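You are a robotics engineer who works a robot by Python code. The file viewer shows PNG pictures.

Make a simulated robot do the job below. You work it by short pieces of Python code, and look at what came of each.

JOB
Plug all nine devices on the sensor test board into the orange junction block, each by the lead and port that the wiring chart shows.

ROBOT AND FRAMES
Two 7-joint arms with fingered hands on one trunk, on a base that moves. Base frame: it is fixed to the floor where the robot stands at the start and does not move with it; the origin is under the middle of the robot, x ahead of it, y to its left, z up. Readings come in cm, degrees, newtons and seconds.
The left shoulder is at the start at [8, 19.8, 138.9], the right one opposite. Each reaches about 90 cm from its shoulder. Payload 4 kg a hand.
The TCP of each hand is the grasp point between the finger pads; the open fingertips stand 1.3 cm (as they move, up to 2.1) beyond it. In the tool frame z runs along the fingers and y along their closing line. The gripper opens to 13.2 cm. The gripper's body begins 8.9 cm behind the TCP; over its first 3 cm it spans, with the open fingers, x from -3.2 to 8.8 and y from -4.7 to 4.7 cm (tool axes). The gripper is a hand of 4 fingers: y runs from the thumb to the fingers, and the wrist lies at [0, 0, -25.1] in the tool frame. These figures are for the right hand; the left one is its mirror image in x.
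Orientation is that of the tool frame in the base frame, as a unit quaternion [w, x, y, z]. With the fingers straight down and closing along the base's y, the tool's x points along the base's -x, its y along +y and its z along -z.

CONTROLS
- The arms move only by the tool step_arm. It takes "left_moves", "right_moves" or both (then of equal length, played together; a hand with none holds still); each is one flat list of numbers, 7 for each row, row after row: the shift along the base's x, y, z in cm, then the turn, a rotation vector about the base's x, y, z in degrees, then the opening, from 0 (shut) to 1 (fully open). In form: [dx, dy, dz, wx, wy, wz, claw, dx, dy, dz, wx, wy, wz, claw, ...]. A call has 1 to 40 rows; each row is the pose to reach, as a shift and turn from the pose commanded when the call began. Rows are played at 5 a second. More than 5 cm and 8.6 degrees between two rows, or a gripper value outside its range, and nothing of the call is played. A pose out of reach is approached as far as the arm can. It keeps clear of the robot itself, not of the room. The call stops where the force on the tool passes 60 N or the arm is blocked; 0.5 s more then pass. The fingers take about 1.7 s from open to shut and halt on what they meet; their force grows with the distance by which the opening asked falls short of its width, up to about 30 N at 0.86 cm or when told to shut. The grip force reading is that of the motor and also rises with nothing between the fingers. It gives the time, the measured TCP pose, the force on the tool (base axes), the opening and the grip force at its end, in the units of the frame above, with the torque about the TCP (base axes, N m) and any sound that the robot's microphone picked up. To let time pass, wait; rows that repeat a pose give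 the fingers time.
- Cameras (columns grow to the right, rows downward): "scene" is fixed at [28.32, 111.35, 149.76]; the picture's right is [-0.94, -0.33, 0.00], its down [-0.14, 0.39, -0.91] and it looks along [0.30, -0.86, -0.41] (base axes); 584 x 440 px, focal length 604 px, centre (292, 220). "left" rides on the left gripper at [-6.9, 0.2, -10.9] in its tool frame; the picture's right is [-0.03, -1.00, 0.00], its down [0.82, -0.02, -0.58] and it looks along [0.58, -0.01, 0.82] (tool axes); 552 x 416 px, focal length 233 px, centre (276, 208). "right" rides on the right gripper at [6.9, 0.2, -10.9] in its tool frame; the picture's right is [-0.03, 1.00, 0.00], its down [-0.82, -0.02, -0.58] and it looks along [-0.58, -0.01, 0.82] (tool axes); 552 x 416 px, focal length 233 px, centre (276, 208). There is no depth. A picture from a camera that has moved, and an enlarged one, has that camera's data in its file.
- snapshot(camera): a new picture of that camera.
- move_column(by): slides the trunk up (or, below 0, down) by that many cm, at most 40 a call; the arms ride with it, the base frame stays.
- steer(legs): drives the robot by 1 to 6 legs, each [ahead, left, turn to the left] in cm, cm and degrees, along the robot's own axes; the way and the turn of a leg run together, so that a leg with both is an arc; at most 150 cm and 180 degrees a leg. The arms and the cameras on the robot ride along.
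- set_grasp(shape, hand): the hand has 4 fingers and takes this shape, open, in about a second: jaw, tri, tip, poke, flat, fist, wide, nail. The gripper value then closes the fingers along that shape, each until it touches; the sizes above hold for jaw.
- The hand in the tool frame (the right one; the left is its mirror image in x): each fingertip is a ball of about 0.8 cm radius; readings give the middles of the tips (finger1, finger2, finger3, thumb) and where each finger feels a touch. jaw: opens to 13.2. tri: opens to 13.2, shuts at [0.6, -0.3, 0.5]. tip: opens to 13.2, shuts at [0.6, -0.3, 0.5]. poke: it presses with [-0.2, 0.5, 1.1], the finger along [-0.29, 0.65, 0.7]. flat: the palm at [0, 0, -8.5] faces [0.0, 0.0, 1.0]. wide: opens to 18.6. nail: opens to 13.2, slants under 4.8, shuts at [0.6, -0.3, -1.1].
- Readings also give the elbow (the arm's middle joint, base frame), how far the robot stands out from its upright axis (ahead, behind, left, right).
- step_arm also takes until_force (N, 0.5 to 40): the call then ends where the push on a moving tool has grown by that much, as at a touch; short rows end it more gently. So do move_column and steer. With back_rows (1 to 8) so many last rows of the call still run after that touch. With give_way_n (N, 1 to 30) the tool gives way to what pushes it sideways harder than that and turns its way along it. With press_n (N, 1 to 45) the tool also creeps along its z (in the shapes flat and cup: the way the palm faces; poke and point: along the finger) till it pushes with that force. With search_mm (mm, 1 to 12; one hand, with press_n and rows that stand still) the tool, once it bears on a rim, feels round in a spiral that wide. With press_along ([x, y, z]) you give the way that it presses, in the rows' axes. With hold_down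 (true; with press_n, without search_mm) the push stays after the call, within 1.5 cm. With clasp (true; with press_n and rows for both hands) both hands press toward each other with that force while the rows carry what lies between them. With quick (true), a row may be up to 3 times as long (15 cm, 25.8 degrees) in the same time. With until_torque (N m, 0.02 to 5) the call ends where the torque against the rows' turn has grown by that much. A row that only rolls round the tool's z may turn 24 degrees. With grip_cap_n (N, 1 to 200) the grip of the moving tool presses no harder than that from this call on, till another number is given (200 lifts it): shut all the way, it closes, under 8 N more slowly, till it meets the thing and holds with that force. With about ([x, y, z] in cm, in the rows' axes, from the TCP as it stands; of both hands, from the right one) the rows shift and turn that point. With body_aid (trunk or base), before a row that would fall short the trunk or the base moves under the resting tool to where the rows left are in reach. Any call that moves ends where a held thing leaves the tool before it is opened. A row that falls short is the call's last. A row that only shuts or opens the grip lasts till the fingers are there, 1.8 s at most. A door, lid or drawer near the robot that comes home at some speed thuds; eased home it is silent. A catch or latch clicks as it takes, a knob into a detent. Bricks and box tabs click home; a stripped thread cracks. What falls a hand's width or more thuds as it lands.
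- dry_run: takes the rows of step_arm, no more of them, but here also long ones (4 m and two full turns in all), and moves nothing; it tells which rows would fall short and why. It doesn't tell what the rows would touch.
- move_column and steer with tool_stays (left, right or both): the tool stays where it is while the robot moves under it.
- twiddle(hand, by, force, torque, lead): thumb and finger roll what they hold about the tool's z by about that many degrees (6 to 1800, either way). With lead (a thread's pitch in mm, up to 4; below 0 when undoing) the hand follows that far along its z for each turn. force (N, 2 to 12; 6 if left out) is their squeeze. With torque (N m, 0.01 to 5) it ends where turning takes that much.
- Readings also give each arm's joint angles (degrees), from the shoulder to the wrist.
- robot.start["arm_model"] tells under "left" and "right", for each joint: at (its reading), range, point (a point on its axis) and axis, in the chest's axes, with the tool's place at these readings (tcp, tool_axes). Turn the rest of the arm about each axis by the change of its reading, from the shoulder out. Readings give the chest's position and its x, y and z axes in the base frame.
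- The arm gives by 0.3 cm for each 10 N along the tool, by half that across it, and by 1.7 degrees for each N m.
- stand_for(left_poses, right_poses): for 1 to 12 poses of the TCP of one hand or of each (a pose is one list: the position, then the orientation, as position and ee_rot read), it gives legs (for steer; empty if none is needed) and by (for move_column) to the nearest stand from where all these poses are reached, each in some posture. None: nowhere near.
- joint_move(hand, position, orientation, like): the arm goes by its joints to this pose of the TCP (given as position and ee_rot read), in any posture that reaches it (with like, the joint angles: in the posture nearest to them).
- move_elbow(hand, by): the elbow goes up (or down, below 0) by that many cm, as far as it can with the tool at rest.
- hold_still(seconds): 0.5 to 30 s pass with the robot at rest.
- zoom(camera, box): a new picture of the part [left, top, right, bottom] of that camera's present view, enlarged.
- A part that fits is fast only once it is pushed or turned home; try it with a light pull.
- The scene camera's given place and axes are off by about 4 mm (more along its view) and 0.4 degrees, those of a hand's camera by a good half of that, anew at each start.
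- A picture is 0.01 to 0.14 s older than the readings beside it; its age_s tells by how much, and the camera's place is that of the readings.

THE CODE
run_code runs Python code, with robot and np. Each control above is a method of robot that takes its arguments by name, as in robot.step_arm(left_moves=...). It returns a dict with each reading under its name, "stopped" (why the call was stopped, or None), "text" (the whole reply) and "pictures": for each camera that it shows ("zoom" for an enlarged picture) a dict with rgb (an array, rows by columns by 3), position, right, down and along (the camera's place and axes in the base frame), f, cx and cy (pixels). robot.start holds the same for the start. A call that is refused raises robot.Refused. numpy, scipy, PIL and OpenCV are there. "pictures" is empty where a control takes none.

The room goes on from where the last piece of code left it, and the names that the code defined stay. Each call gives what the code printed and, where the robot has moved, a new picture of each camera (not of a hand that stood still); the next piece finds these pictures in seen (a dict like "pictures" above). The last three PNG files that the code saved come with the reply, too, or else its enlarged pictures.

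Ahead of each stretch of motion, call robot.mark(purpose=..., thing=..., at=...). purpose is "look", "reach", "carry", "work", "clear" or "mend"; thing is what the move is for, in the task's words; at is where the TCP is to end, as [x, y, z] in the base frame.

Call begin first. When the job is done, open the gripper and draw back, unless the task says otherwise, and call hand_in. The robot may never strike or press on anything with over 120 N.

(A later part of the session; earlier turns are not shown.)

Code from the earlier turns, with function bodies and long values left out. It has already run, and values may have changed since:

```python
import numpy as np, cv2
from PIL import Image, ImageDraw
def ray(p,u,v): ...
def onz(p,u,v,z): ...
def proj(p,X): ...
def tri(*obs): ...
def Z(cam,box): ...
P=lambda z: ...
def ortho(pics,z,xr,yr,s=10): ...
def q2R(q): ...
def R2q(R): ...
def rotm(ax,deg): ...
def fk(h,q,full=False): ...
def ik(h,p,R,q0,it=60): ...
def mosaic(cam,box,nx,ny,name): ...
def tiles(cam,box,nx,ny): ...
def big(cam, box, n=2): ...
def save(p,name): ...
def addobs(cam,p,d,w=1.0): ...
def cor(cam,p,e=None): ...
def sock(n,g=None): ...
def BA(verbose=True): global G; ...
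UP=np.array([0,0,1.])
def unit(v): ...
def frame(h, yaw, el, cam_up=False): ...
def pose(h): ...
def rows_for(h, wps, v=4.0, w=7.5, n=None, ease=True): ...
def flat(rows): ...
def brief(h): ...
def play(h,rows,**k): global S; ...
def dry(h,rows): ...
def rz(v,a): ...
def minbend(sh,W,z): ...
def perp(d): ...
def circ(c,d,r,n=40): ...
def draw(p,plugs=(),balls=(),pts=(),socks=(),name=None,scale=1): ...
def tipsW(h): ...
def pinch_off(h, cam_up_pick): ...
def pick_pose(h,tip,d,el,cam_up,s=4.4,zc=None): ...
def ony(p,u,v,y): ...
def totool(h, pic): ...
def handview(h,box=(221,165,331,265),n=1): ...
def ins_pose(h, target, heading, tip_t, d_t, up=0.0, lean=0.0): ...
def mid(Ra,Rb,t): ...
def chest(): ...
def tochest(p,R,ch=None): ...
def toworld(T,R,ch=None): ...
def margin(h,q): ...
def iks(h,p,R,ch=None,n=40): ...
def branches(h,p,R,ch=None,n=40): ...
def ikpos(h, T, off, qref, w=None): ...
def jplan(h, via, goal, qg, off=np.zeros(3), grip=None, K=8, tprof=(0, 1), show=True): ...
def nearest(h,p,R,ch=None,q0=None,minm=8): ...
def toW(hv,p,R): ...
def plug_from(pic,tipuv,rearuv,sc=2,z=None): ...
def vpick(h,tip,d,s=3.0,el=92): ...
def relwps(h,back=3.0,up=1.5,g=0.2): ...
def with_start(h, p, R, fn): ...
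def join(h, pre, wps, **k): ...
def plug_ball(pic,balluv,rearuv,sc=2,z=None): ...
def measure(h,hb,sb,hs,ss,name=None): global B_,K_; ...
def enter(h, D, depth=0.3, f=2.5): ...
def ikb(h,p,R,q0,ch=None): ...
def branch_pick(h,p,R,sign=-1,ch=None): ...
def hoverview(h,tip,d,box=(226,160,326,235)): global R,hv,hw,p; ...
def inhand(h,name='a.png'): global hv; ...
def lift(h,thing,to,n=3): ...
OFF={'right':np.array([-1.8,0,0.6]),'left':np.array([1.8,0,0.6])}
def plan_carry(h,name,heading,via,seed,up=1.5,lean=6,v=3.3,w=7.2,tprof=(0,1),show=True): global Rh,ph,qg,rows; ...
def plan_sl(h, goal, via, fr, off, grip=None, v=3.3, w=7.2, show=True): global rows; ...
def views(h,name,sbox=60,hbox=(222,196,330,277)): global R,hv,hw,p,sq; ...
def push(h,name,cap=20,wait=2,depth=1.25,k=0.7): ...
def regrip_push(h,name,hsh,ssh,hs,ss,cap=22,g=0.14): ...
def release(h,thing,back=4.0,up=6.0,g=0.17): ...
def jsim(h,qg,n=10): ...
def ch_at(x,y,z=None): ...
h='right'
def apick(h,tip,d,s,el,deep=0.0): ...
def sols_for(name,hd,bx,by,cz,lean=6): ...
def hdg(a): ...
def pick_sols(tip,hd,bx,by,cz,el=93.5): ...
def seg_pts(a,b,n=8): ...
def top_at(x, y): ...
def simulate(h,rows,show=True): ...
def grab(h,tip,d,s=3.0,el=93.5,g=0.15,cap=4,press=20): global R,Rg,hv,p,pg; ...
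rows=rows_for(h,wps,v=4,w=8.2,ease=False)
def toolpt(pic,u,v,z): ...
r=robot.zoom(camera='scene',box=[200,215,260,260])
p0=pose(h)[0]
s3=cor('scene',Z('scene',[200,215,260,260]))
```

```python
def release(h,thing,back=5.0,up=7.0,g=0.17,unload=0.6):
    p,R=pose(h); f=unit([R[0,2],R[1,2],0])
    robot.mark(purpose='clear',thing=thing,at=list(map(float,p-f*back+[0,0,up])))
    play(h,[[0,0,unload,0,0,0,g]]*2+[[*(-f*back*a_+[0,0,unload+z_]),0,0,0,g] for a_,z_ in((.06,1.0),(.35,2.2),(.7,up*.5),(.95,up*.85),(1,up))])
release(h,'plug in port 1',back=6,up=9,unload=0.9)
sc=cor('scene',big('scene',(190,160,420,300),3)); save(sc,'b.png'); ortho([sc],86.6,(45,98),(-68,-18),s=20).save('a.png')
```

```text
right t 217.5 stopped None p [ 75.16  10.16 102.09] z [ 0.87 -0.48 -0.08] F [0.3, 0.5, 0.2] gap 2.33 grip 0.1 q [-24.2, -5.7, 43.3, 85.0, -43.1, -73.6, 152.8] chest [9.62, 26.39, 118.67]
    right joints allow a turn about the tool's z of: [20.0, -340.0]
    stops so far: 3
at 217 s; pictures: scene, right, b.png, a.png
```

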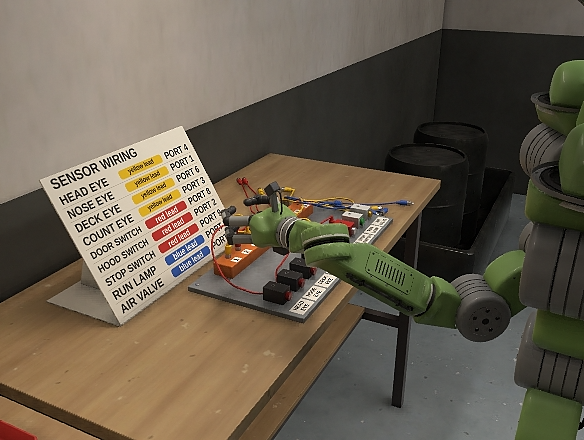

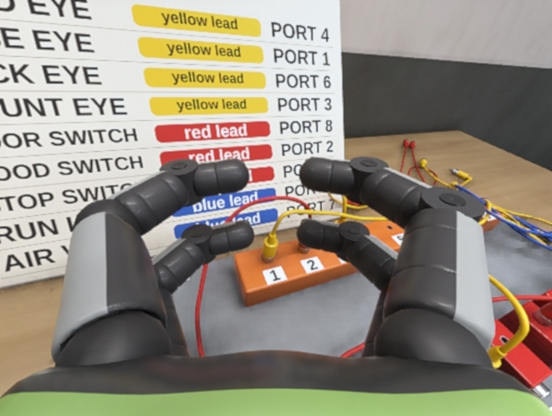

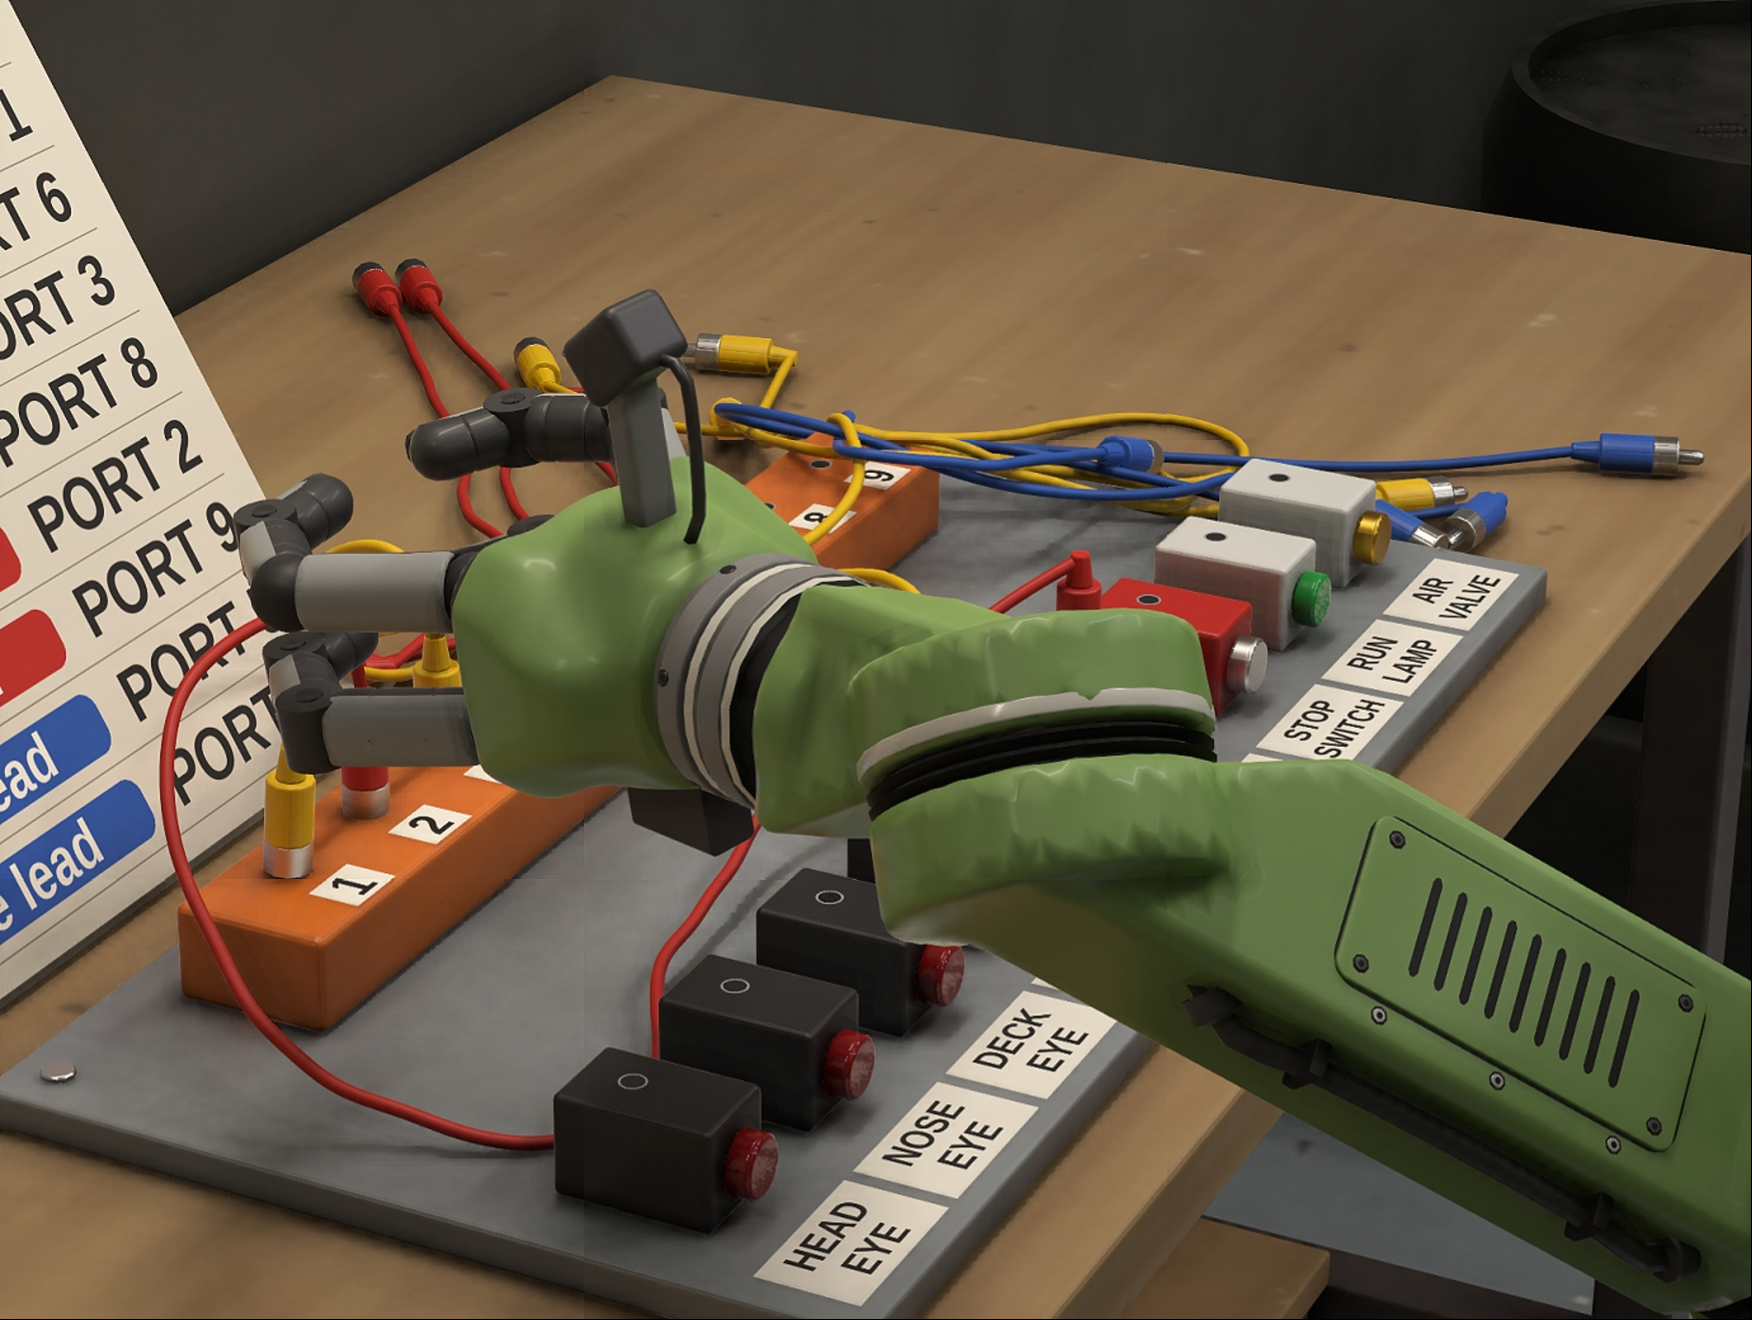

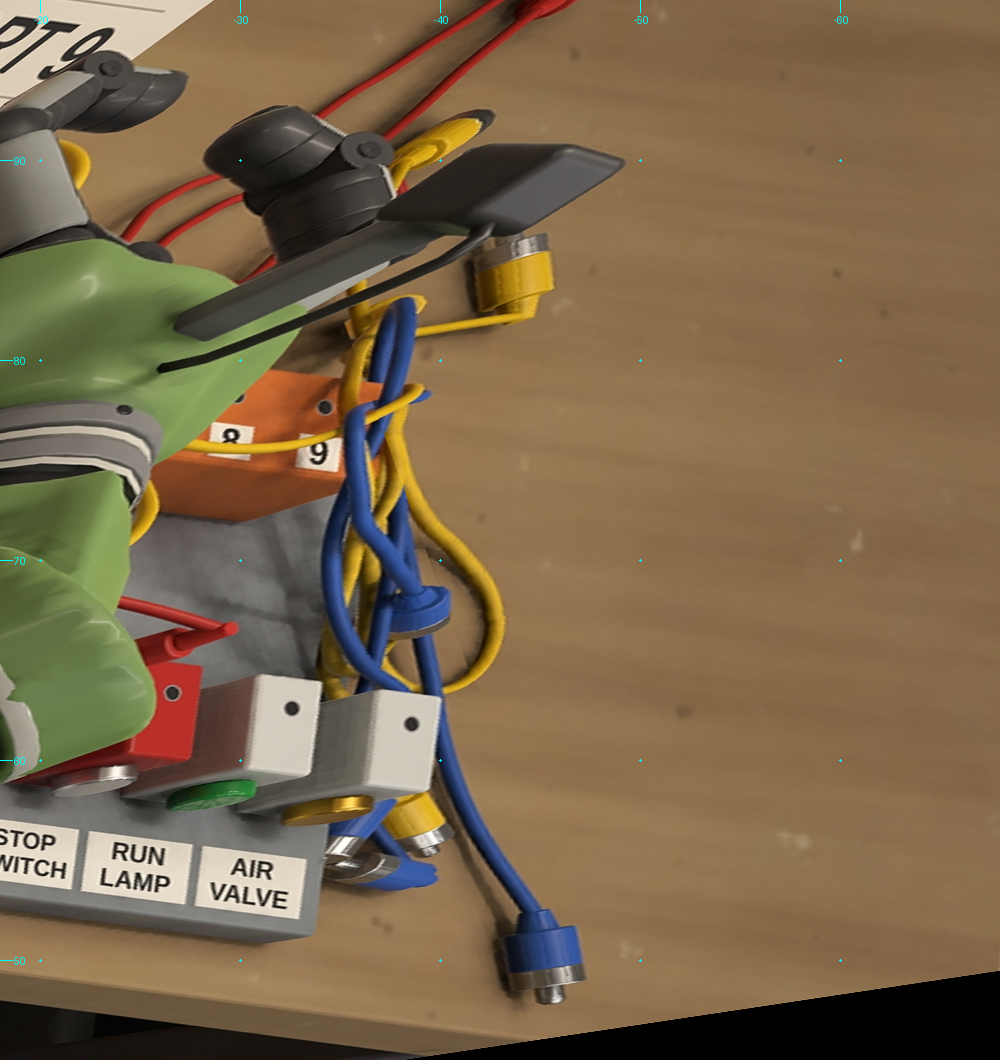

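```python
Rb=frame(h,-4,76,True)
ok=plan_sl(h,(np.array([72.,-12,104]),Rb),[[73,3,104.5]],[0.45],OFF[h],grip=0.9,v=3.8,w=7.5)
robot.mark(purpose='reach',thing='bunch of leads caught in the yellow lead',at=[70.,-32.,91.])
if ok:
    play(h,rows); S=robot.steer(legs=[[2,-21,0]]); brief(h)
    p,R=pose(h); ov=toW(totool(h,big(h,(126,40,426,330),3)),p,R); save(ov,'a.png')
    sc=cor('scene',big('scene',(255,170,405,235),3)); Image.fromarray(sc['rgb'][330:1000]).save('b.png')
```

```text
3 [ 75.1   7.  104.2] wrist [ 54.  17. 113.] elb [30. 11. 94.] [-17  -5  55  85 -14 -89 137] 
6 [ 74.8   1.5 105.3] wrist [ 57.   8. 122.] elb [ 35.   7. 100.] [  -3    4   66   71   21 -116  134] 
9 [ 73.5  -5.7 105. ] wrist [ 62.  -2. 127.] elb [ 39.   2. 107.] [  11   19   73   45   51 -139  137] 
12 [ 72. -12. 104.] wrist [ 66. -12. 128.] elb [ 41.  -2. 113.] [  20   37   68   22   66 -149  137] 
12 rows: every row is in reach
right fingertips at the last pose, as now bent (base frame): [[73.3, -14.2, 105.4], [69.8, -14.0, 104.6], [70.0, -10.1, 104.6], [73.6, -10.5, 105.5]]
right t 220.4 stopped None p [ 71.94 -12.15 103.85] z [ 0.24 -0.01 -0.97] F [-0.1, 1.5, -0.3] gap 10.87 grip 0.1 q [20.3, 34.7, 71.0, 20.0, 63.5, -146.3, 134.4] chest [9.65, 26.32, 119.34]
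    right joints allow a turn about the tool's z of: [40.0, -320.0]
    stops so far: 3
right t 222.8 stopped None p [ 73.82 -33.   103.9 ] z [ 0.24 -0.01 -0.97] F [-0.1, 0.0, -0.3] gap 11.86 grip 0.0 q [20.3, 34.8, 71.0, 19.7, 63.6, -146.4, 134.4] chest [11.45, 5.11, 119.3]
    stops so far: 3
at 223 s; pictures: scene, right, left, a.png, b.png
```

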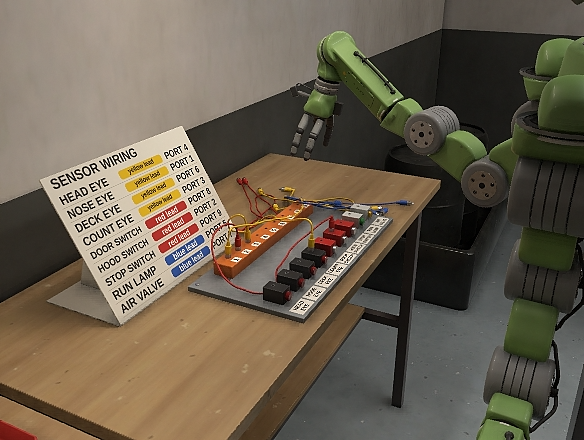

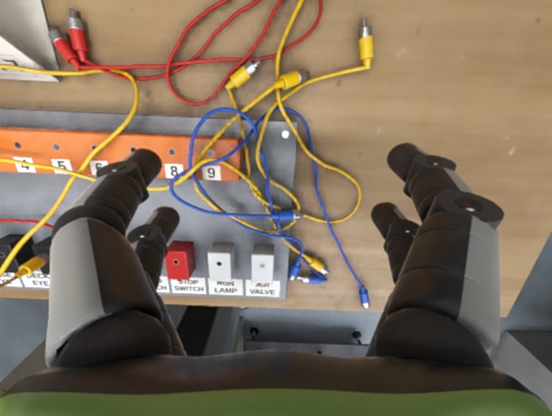

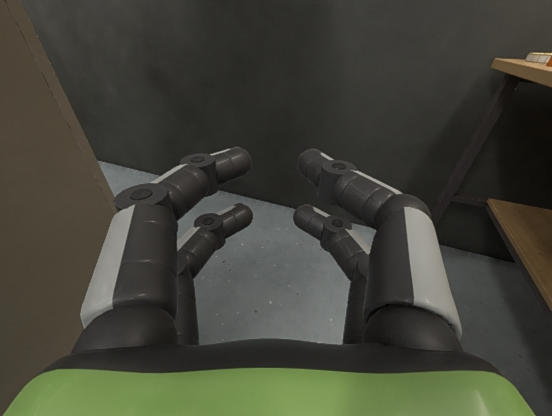

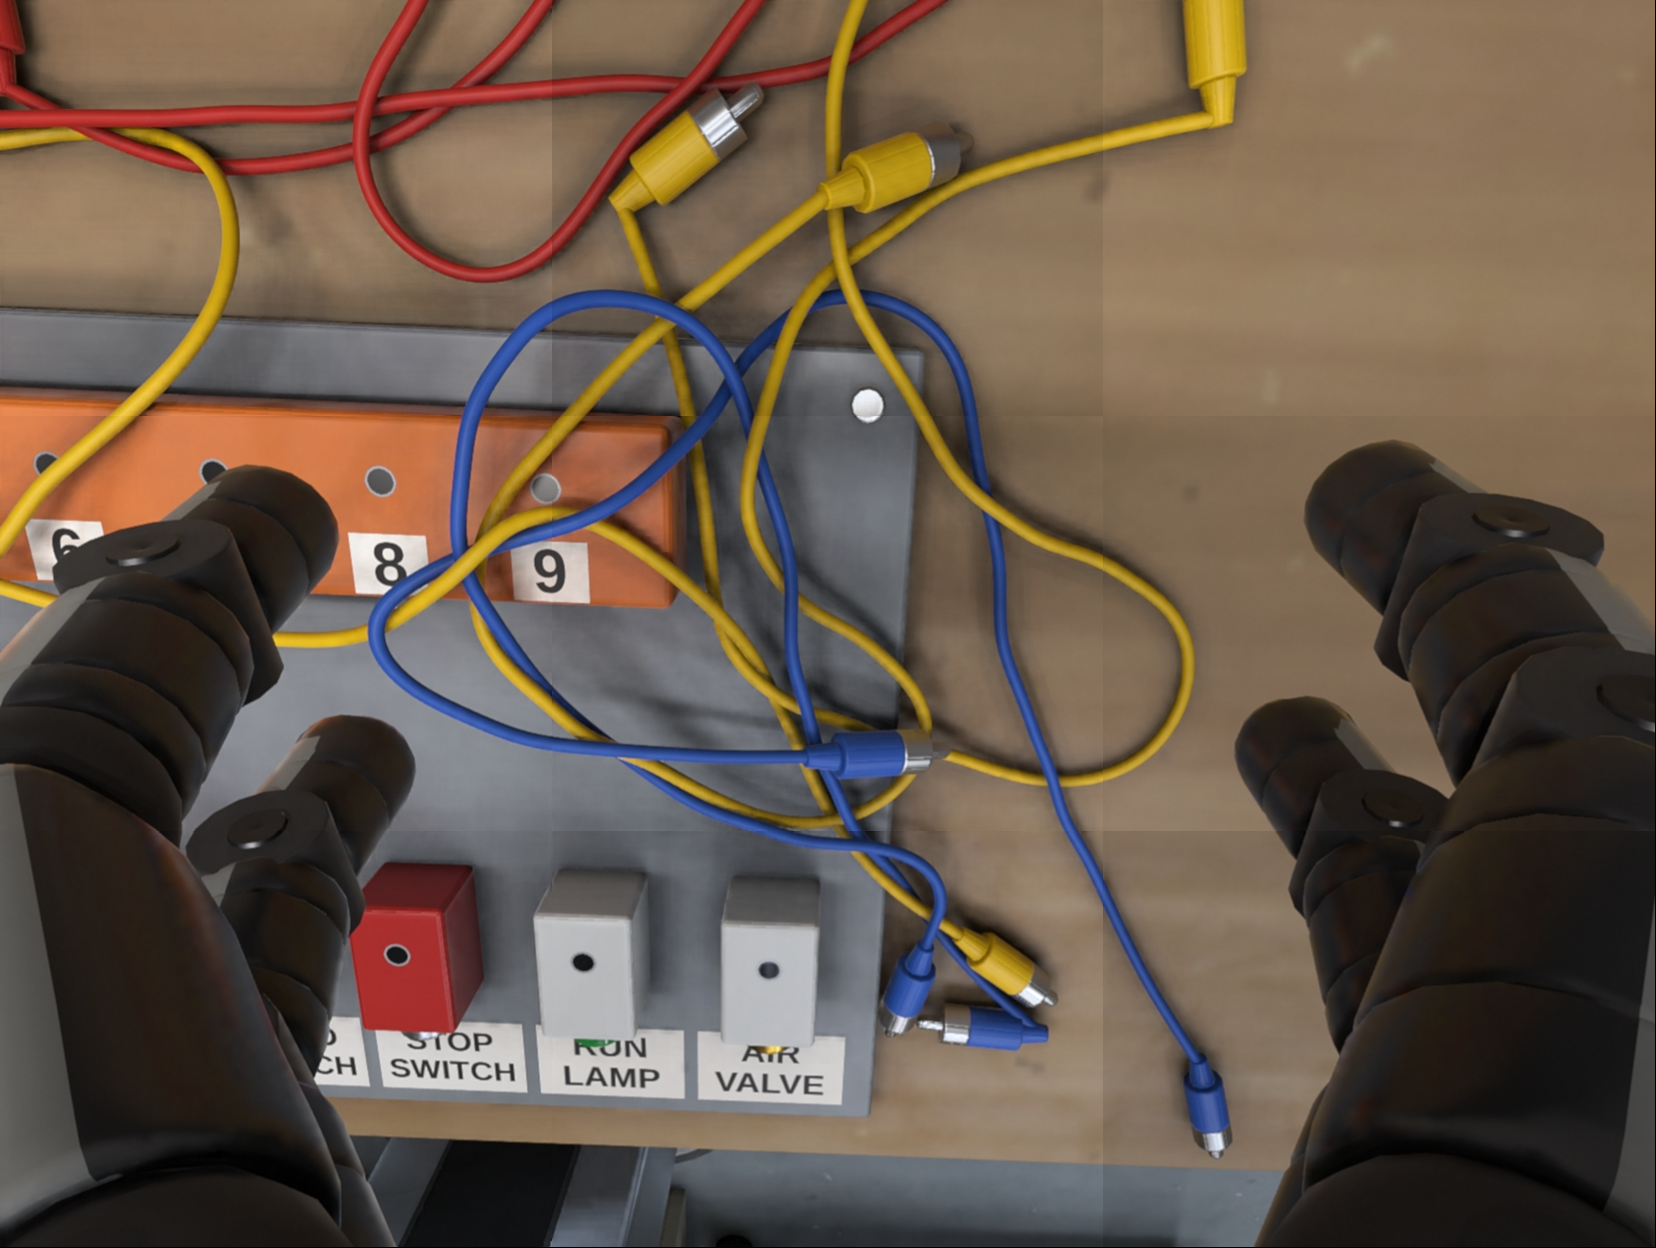

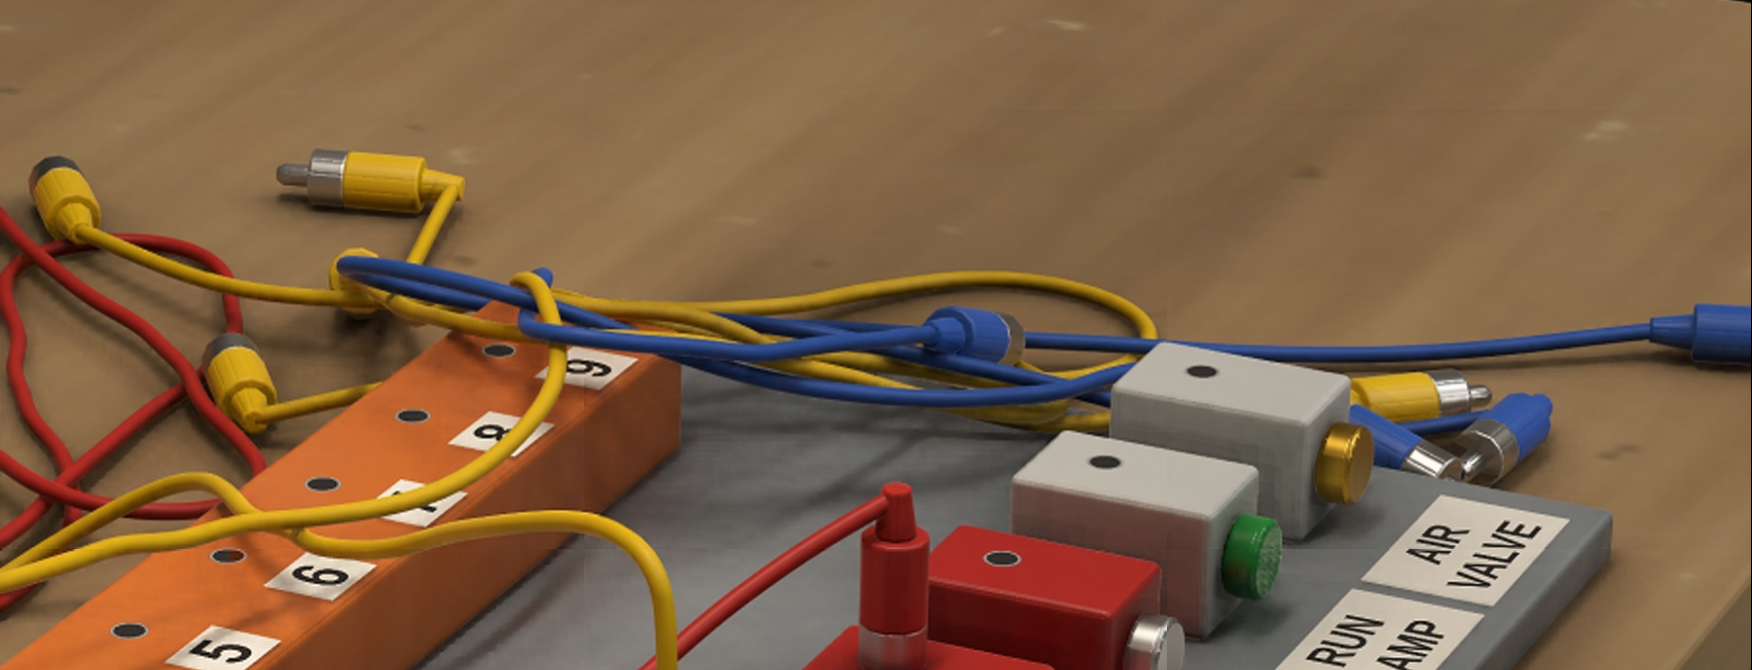

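```python
o2=toW(totool(h,big(h,(160,85,330,262),3)),p,R); Image.fromarray(o2['rgb'][:,250:1450]).save('a.png')
```

```text
at 223 s; pictures: a.png
```

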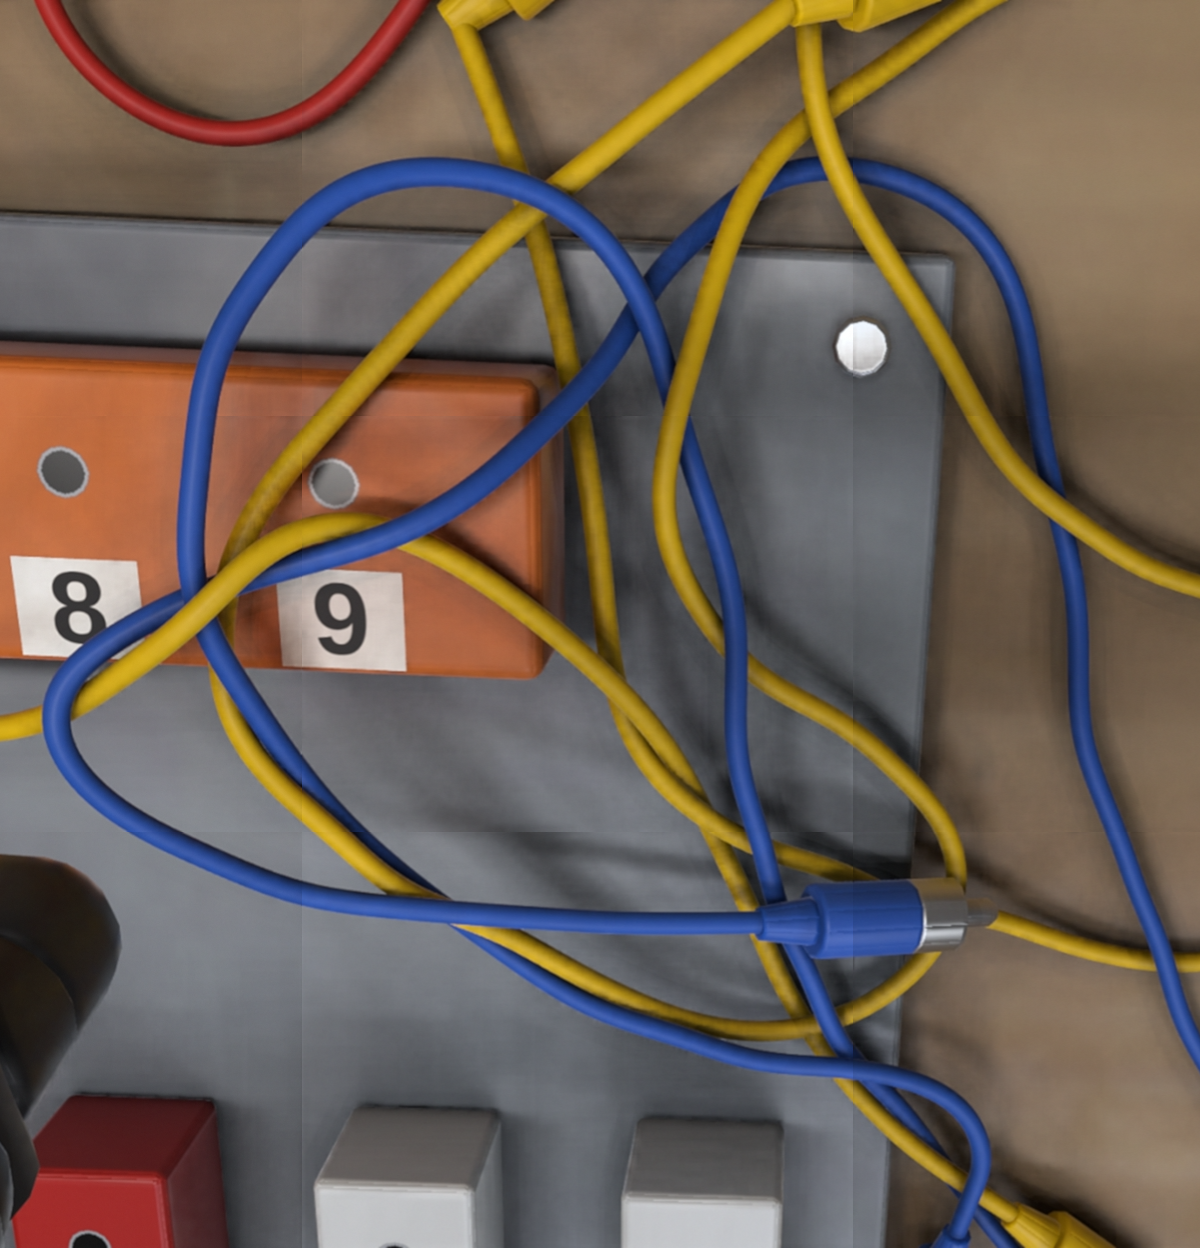

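```python
ha=toW(totool(h,Z(h,[255,45,335,105])),p,R); draw(ha,name='a.png',scale=2)
u,v=proj(cor('scene',robot.start['pictures']['scene']),[81.5,-35,88.5]); sa=cor('scene',Z('scene',[u-22,v-16,u+22,v+17])); draw(sa,name='b.png',scale=2)
for nm,(a,b) in dict(B2Lplug=(870,915),tail=(1030,1225),wrap=(210,600)).items(): print(nm,[np.round(onz(o2,a+250,b,z),1) for z in (87,89,91)])
```

```text
B2Lplug [array([ 65.5, -33.6,  87. ]), array([ 66.4, -33.6,  89. ]), array([ 67.2, -33.6,  91. ])]
tail [array([ 58.3, -36.4,  87. ]), array([ 59.7, -36.2,  89. ]), array([ 61., -36.,  91.])]
wrap [array([ 72.6, -22.2,  87. ]), array([ 73., -23.,  89.]), array([ 73.3, -23.8,  91. ])]
at 223 s; pictures: a.png, b.png
```

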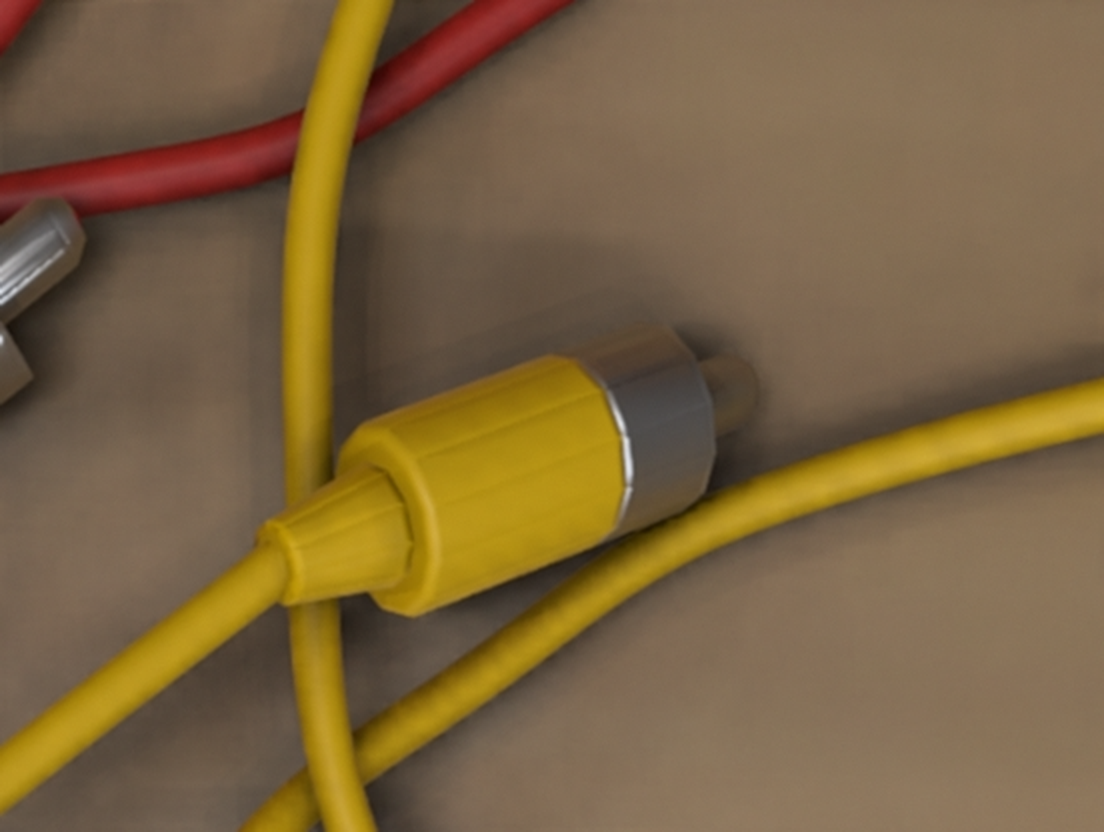

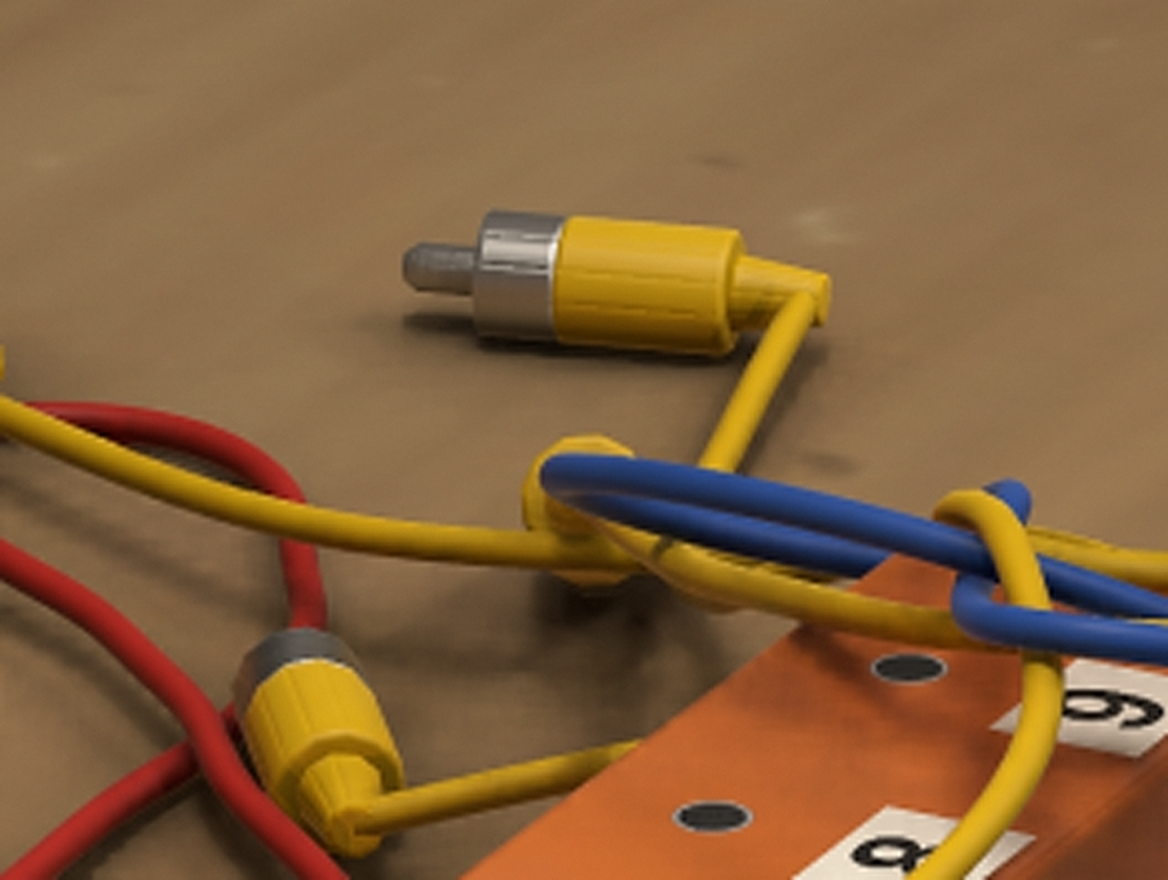

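```python
u,v=proj(ov,[66.6,-35,89.6]); u0,v0=proj(toW(totool(h,robot.snapshot(camera=h)['pictures'][h]),p,R),[66.6,-34.5,89.6])
ha=toW(totool(h,Z(h,[u0-36,v0-27,u0+36,v0+27])),p,R); draw(ha,name='a.png',scale=2)
u,v=proj(cor('scene',robot.start['pictures']['scene']),[66.6,-35,89.6]); sa=cor('scene',Z('scene',[u-22,v-16,u+22,v+17])); draw(sa,name='b.png',scale=2)
```

```text
at 223 s; pictures: a.png, b.png
```

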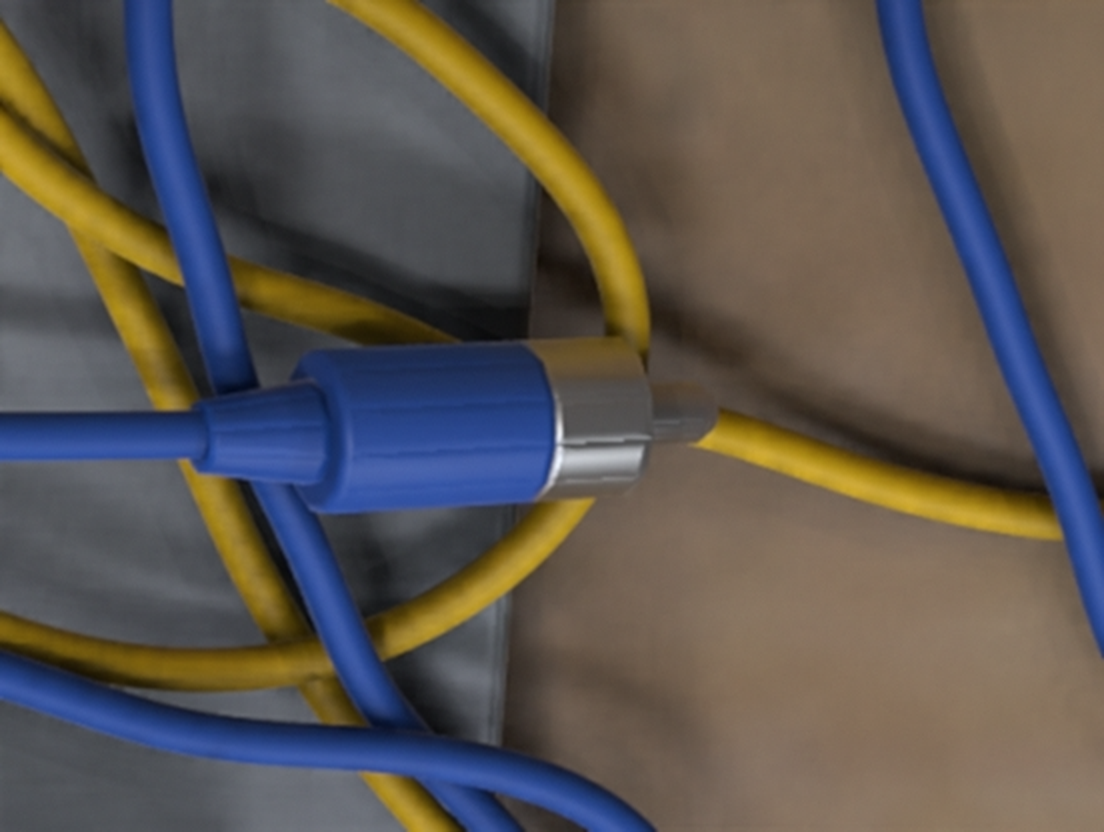

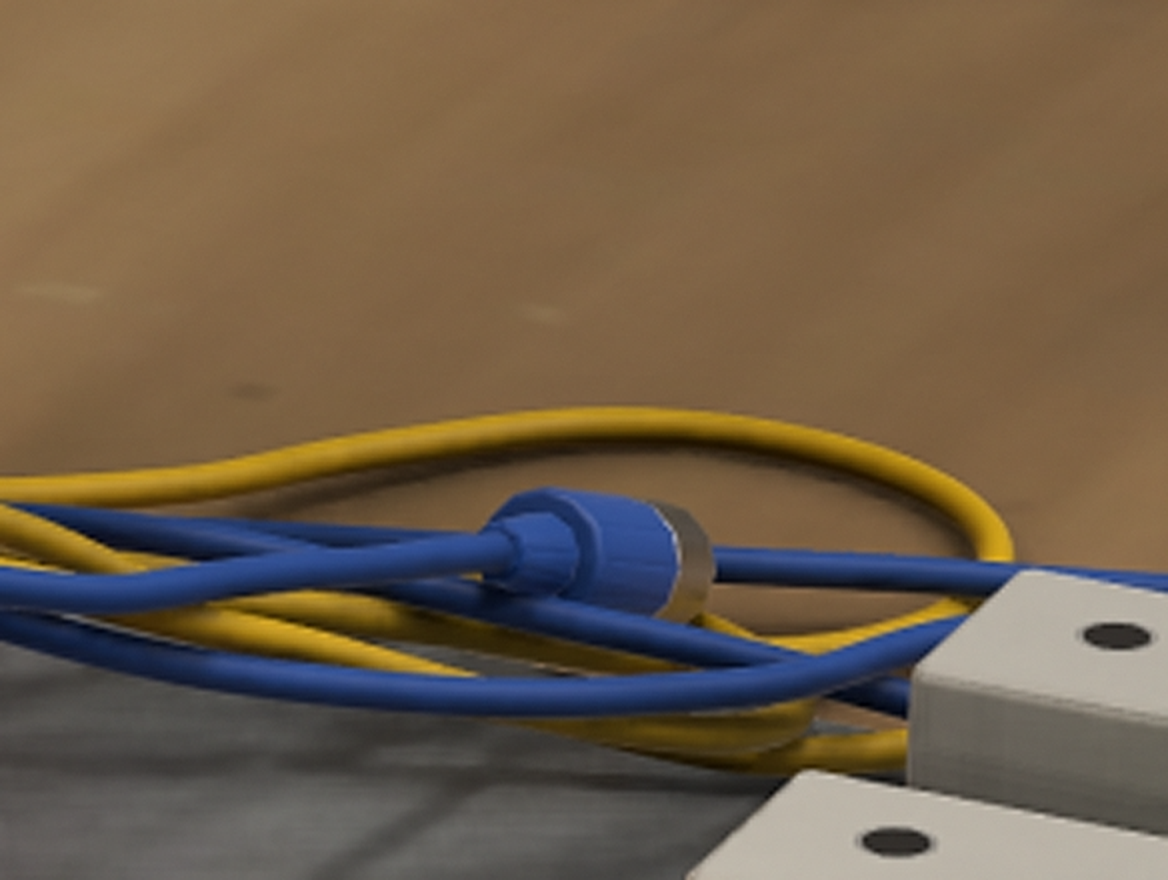

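```python
r_,e1=tri((ha,203/2,437/2),(sa,505/2,549/2)); sh_,e2=tri((ha,318/2,431/2),(sa,547/2,549/2)); m_,e3=tri((ha,615/2,418/2),(sa,660/2,563/2))
print(r_,e1,sh_,e2,m_,e3,np.linalg.norm(m_-r_)); d=unit(m_-r_); tip=sh_+d*3.65; print(tip,d,np.degrees(np.arctan2(d[1],d[0])),np.degrees(np.arcsin(d[2])))
def apick(h,tip,d,s=2.8,tilt=0.0,roll=0.0,el=None):
    # hand square to the plug's axis; tilt>0: tip points away from the hand
    yaw=np.degrees(np.arctan2(d[1],d[0])); el=90-np.degrees(np.arcsin(d[2]))-tilt if el is None else el
    R=frame(h,yaw,el,False)
    if roll: R=rotm(R[:,0],roll)@R
    return tip-d*s-R@OFF[h],R
pg,Rg=apick(h,tip,d,2.8,tilt=6); zt=Rg[:,2]; print(pg,zt)
ok=plan_sl(h,(pg-zt*2.0,Rg),[pg+Rg@OFF[h]-zt*7],[0.85],OFF[h],grip=0.16,v=3,w=7.5)
```

```text
[ 66.54 -31.7   89.52] [0.07, 0.07] [ 66.37 -32.62  89.18] [0.07, 0.07] [ 65.85 -35.11  88.15] [0.07, 0.07] 3.7382516362907054
[ 65.69 -35.95  87.85] [-0.19 -0.91 -0.37] -101.57138928350123 -21.434647929174872
[ 66.62 -31.41  88.29] [ 0.05  0.26 -0.96]
3 [ 71.3 -33.2 103.1] wrist [ 65. -35. 127.] elb [ 41. -24. 112.] [  23   29   76   21   73 -151  122] 
6 [ 68.6 -33.3 100.6] wrist [ 63. -37. 125.] elb [ 39. -25. 111.] [  27   23   78   23   83 -158  106] 
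7 [ 67.9 -33.4  99.5] wrist [ 63. -38. 124.] elb [ 39. -25. 110.] [  27   22   78   23   86 -160  100]  LIM
8 [ 67.4 -33.4  98.3] wrist [ 63. -38. 123.] elb [ 39. -25. 110.] [  28   21   77   24   89 -162   95]  LIM
9 [ 67.  -33.4  97.1] wrist [ 63. -39. 121.] elb [ 39. -25. 109.] [  28   21   76   23   90 -162   87]  LIM
10 [ 66.7 -33.4  95.8] wrist [ 64. -39. 120.] elb [ 39. -25. 109.] [  29   21   74   23   90 -162   80]  LIM
11 [ 66.6 -33.3  94.5] wrist [ 64. -39. 119.] elb [ 39. -26. 108.] [  29   21   72   23   90 -162   73]  LIM
12 [ 66.5 -32.8  92.7] wrist [ 65. -39. 117.] elb [ 39. -25. 107.] [  28   20   69   26   90 -162   69]  LIM
13 [ 66.5 -32.2  91. ] wrist [ 65. -39. 115.] elb [ 39. -25. 106.] [  28   19   66   29   89 -162   65]  LIM
14 [ 66.5 -31.9  90.2] wrist [ 65. -38. 114.] elb [ 39. -25. 105.] [  27   19   65   30   89 -162   64]  LIM
14 rows: every row is in reach
right fingertips at the last pose, as now bent (base frame): [[73.6, -31.6, 90.3], [72.8, -34.9, 89.4], [59.6, -32.2, 89.3], [60.3, -28.8, 90.3]]
at 223 s; pictures: scene
```

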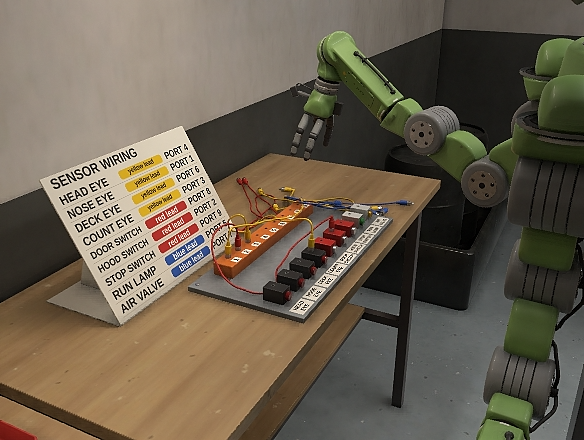

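```python
pg,Rg=apick(h,tip,d,2.8,tilt=17,roll=-4); zt=Rg[:,2]; print(pg,zt)
p,R=pose(h)
def plan_w(h,wps,v=3.3,w=7.2,show=True):
    global rows
    rows=rows_for(h,wps,v=v,w=w); ok=simulate(h,rows,show); r=robot.dry_run(**{h+'_moves':flat(rows)})
    print(len(rows),'rows',r['text'].split('\n')[0]); return ok and 'every row' in r['text']
ok=plan_w(h,[(pg-zt*7,mid(R,Rg,0.85),0.16),(pg-zt*2.2,Rg,0.16)],v=3,w=7.5)
```

```text
[ 66.66 -31.57  87.92] [ 0.08  0.06 -0.99]
3 [ 70.6 -32.9 103.3] wrist [ 65. -33. 128.] elb [ 40. -23. 113.] [  22   28   78   21   72 -154  124] 
5 [ 68.5 -32.7 101.9] wrist [ 63. -34. 126.] elb [ 39. -23. 111.] [  23   22   82   23   77 -159  114]  LIM
6 [ 67.6 -32.6 100.9] wrist [ 63. -34. 126.] elb [ 39. -23. 111.] [  24   19   83   24   80 -161  108]  LIM
7 [ 67.  -32.5  99.8] wrist [ 63. -34. 124.] elb [ 38. -23. 110.] [  24   17   83   25   80 -162  102]  LIM
8 [ 66.5 -32.3  98.5] wrist [ 63. -34. 123.] elb [ 38. -23. 109.] [  24   15   83   26   80 -162   94]  LIM
9 [ 66.2 -32.2  97.1] wrist [ 63. -34. 122.] elb [ 38. -23. 108.] [  24   14   82   28   80 -162   87]  LIM
10 [ 66.1 -32.1  95.6] wrist [ 63. -34. 121.] elb [ 38. -23. 107.] [  23   13   79   30   80 -162   80]  LIM
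11 [ 66.1 -31.9  93.8] wrist [ 64. -34. 119.] elb [ 38. -23. 106.] [  23   12   75   34   79 -162   73]  LIM
12 [ 66.3 -31.8  91.4] wrist [ 64. -33. 116.] elb [ 38. -23. 104.] [  22   12   69   40   78 -161   66]  LIM
13 [ 66.5 -31.7  90.1] wrist [ 64. -33. 115.] elb [ 38. -23. 103.] [  22   13   65   43   77 -160   63]  LIM
13 rows every row is in reach
at 223 s; pictures: scene
```

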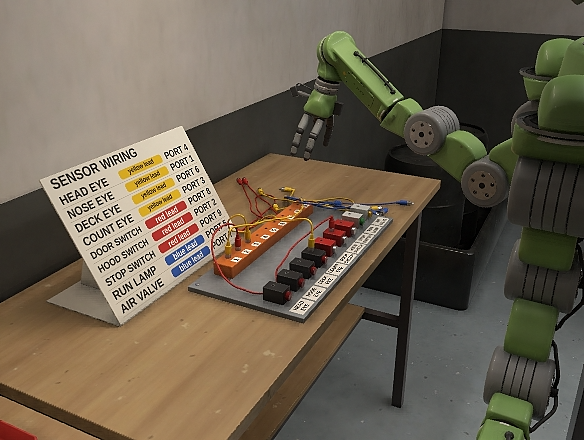

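```python
robot.mark(purpose='reach',thing='plug of a blue lead',at=list(map(float,pg)))
play(h,rows); hoverview(h,tip,d,box=(196,140,356,260))
sa=cor('scene',Z('scene',[u-30,v-26,u+30,v+19])); draw(sa,plugs=[(tip,d)],name='b.png',scale=2)
```

```text
right t 225.8 stopped None p [ 66.49 -31.86  90.06] z [ 0.09  0.06 -0.99] F [-1.1, -0.3, -0.4] gap 1.89 grip 0.0 q [22.2, 9.0, 75.4, 31.6, 65.4, -147.7, 51.5] chest [11.43, 5.17, 119.64]
    right joints allow a turn about the tool's z of: [130.0, -230.0]
    stops so far: 3
at 226 s; pictures: scene, right, a.png, b.png
```

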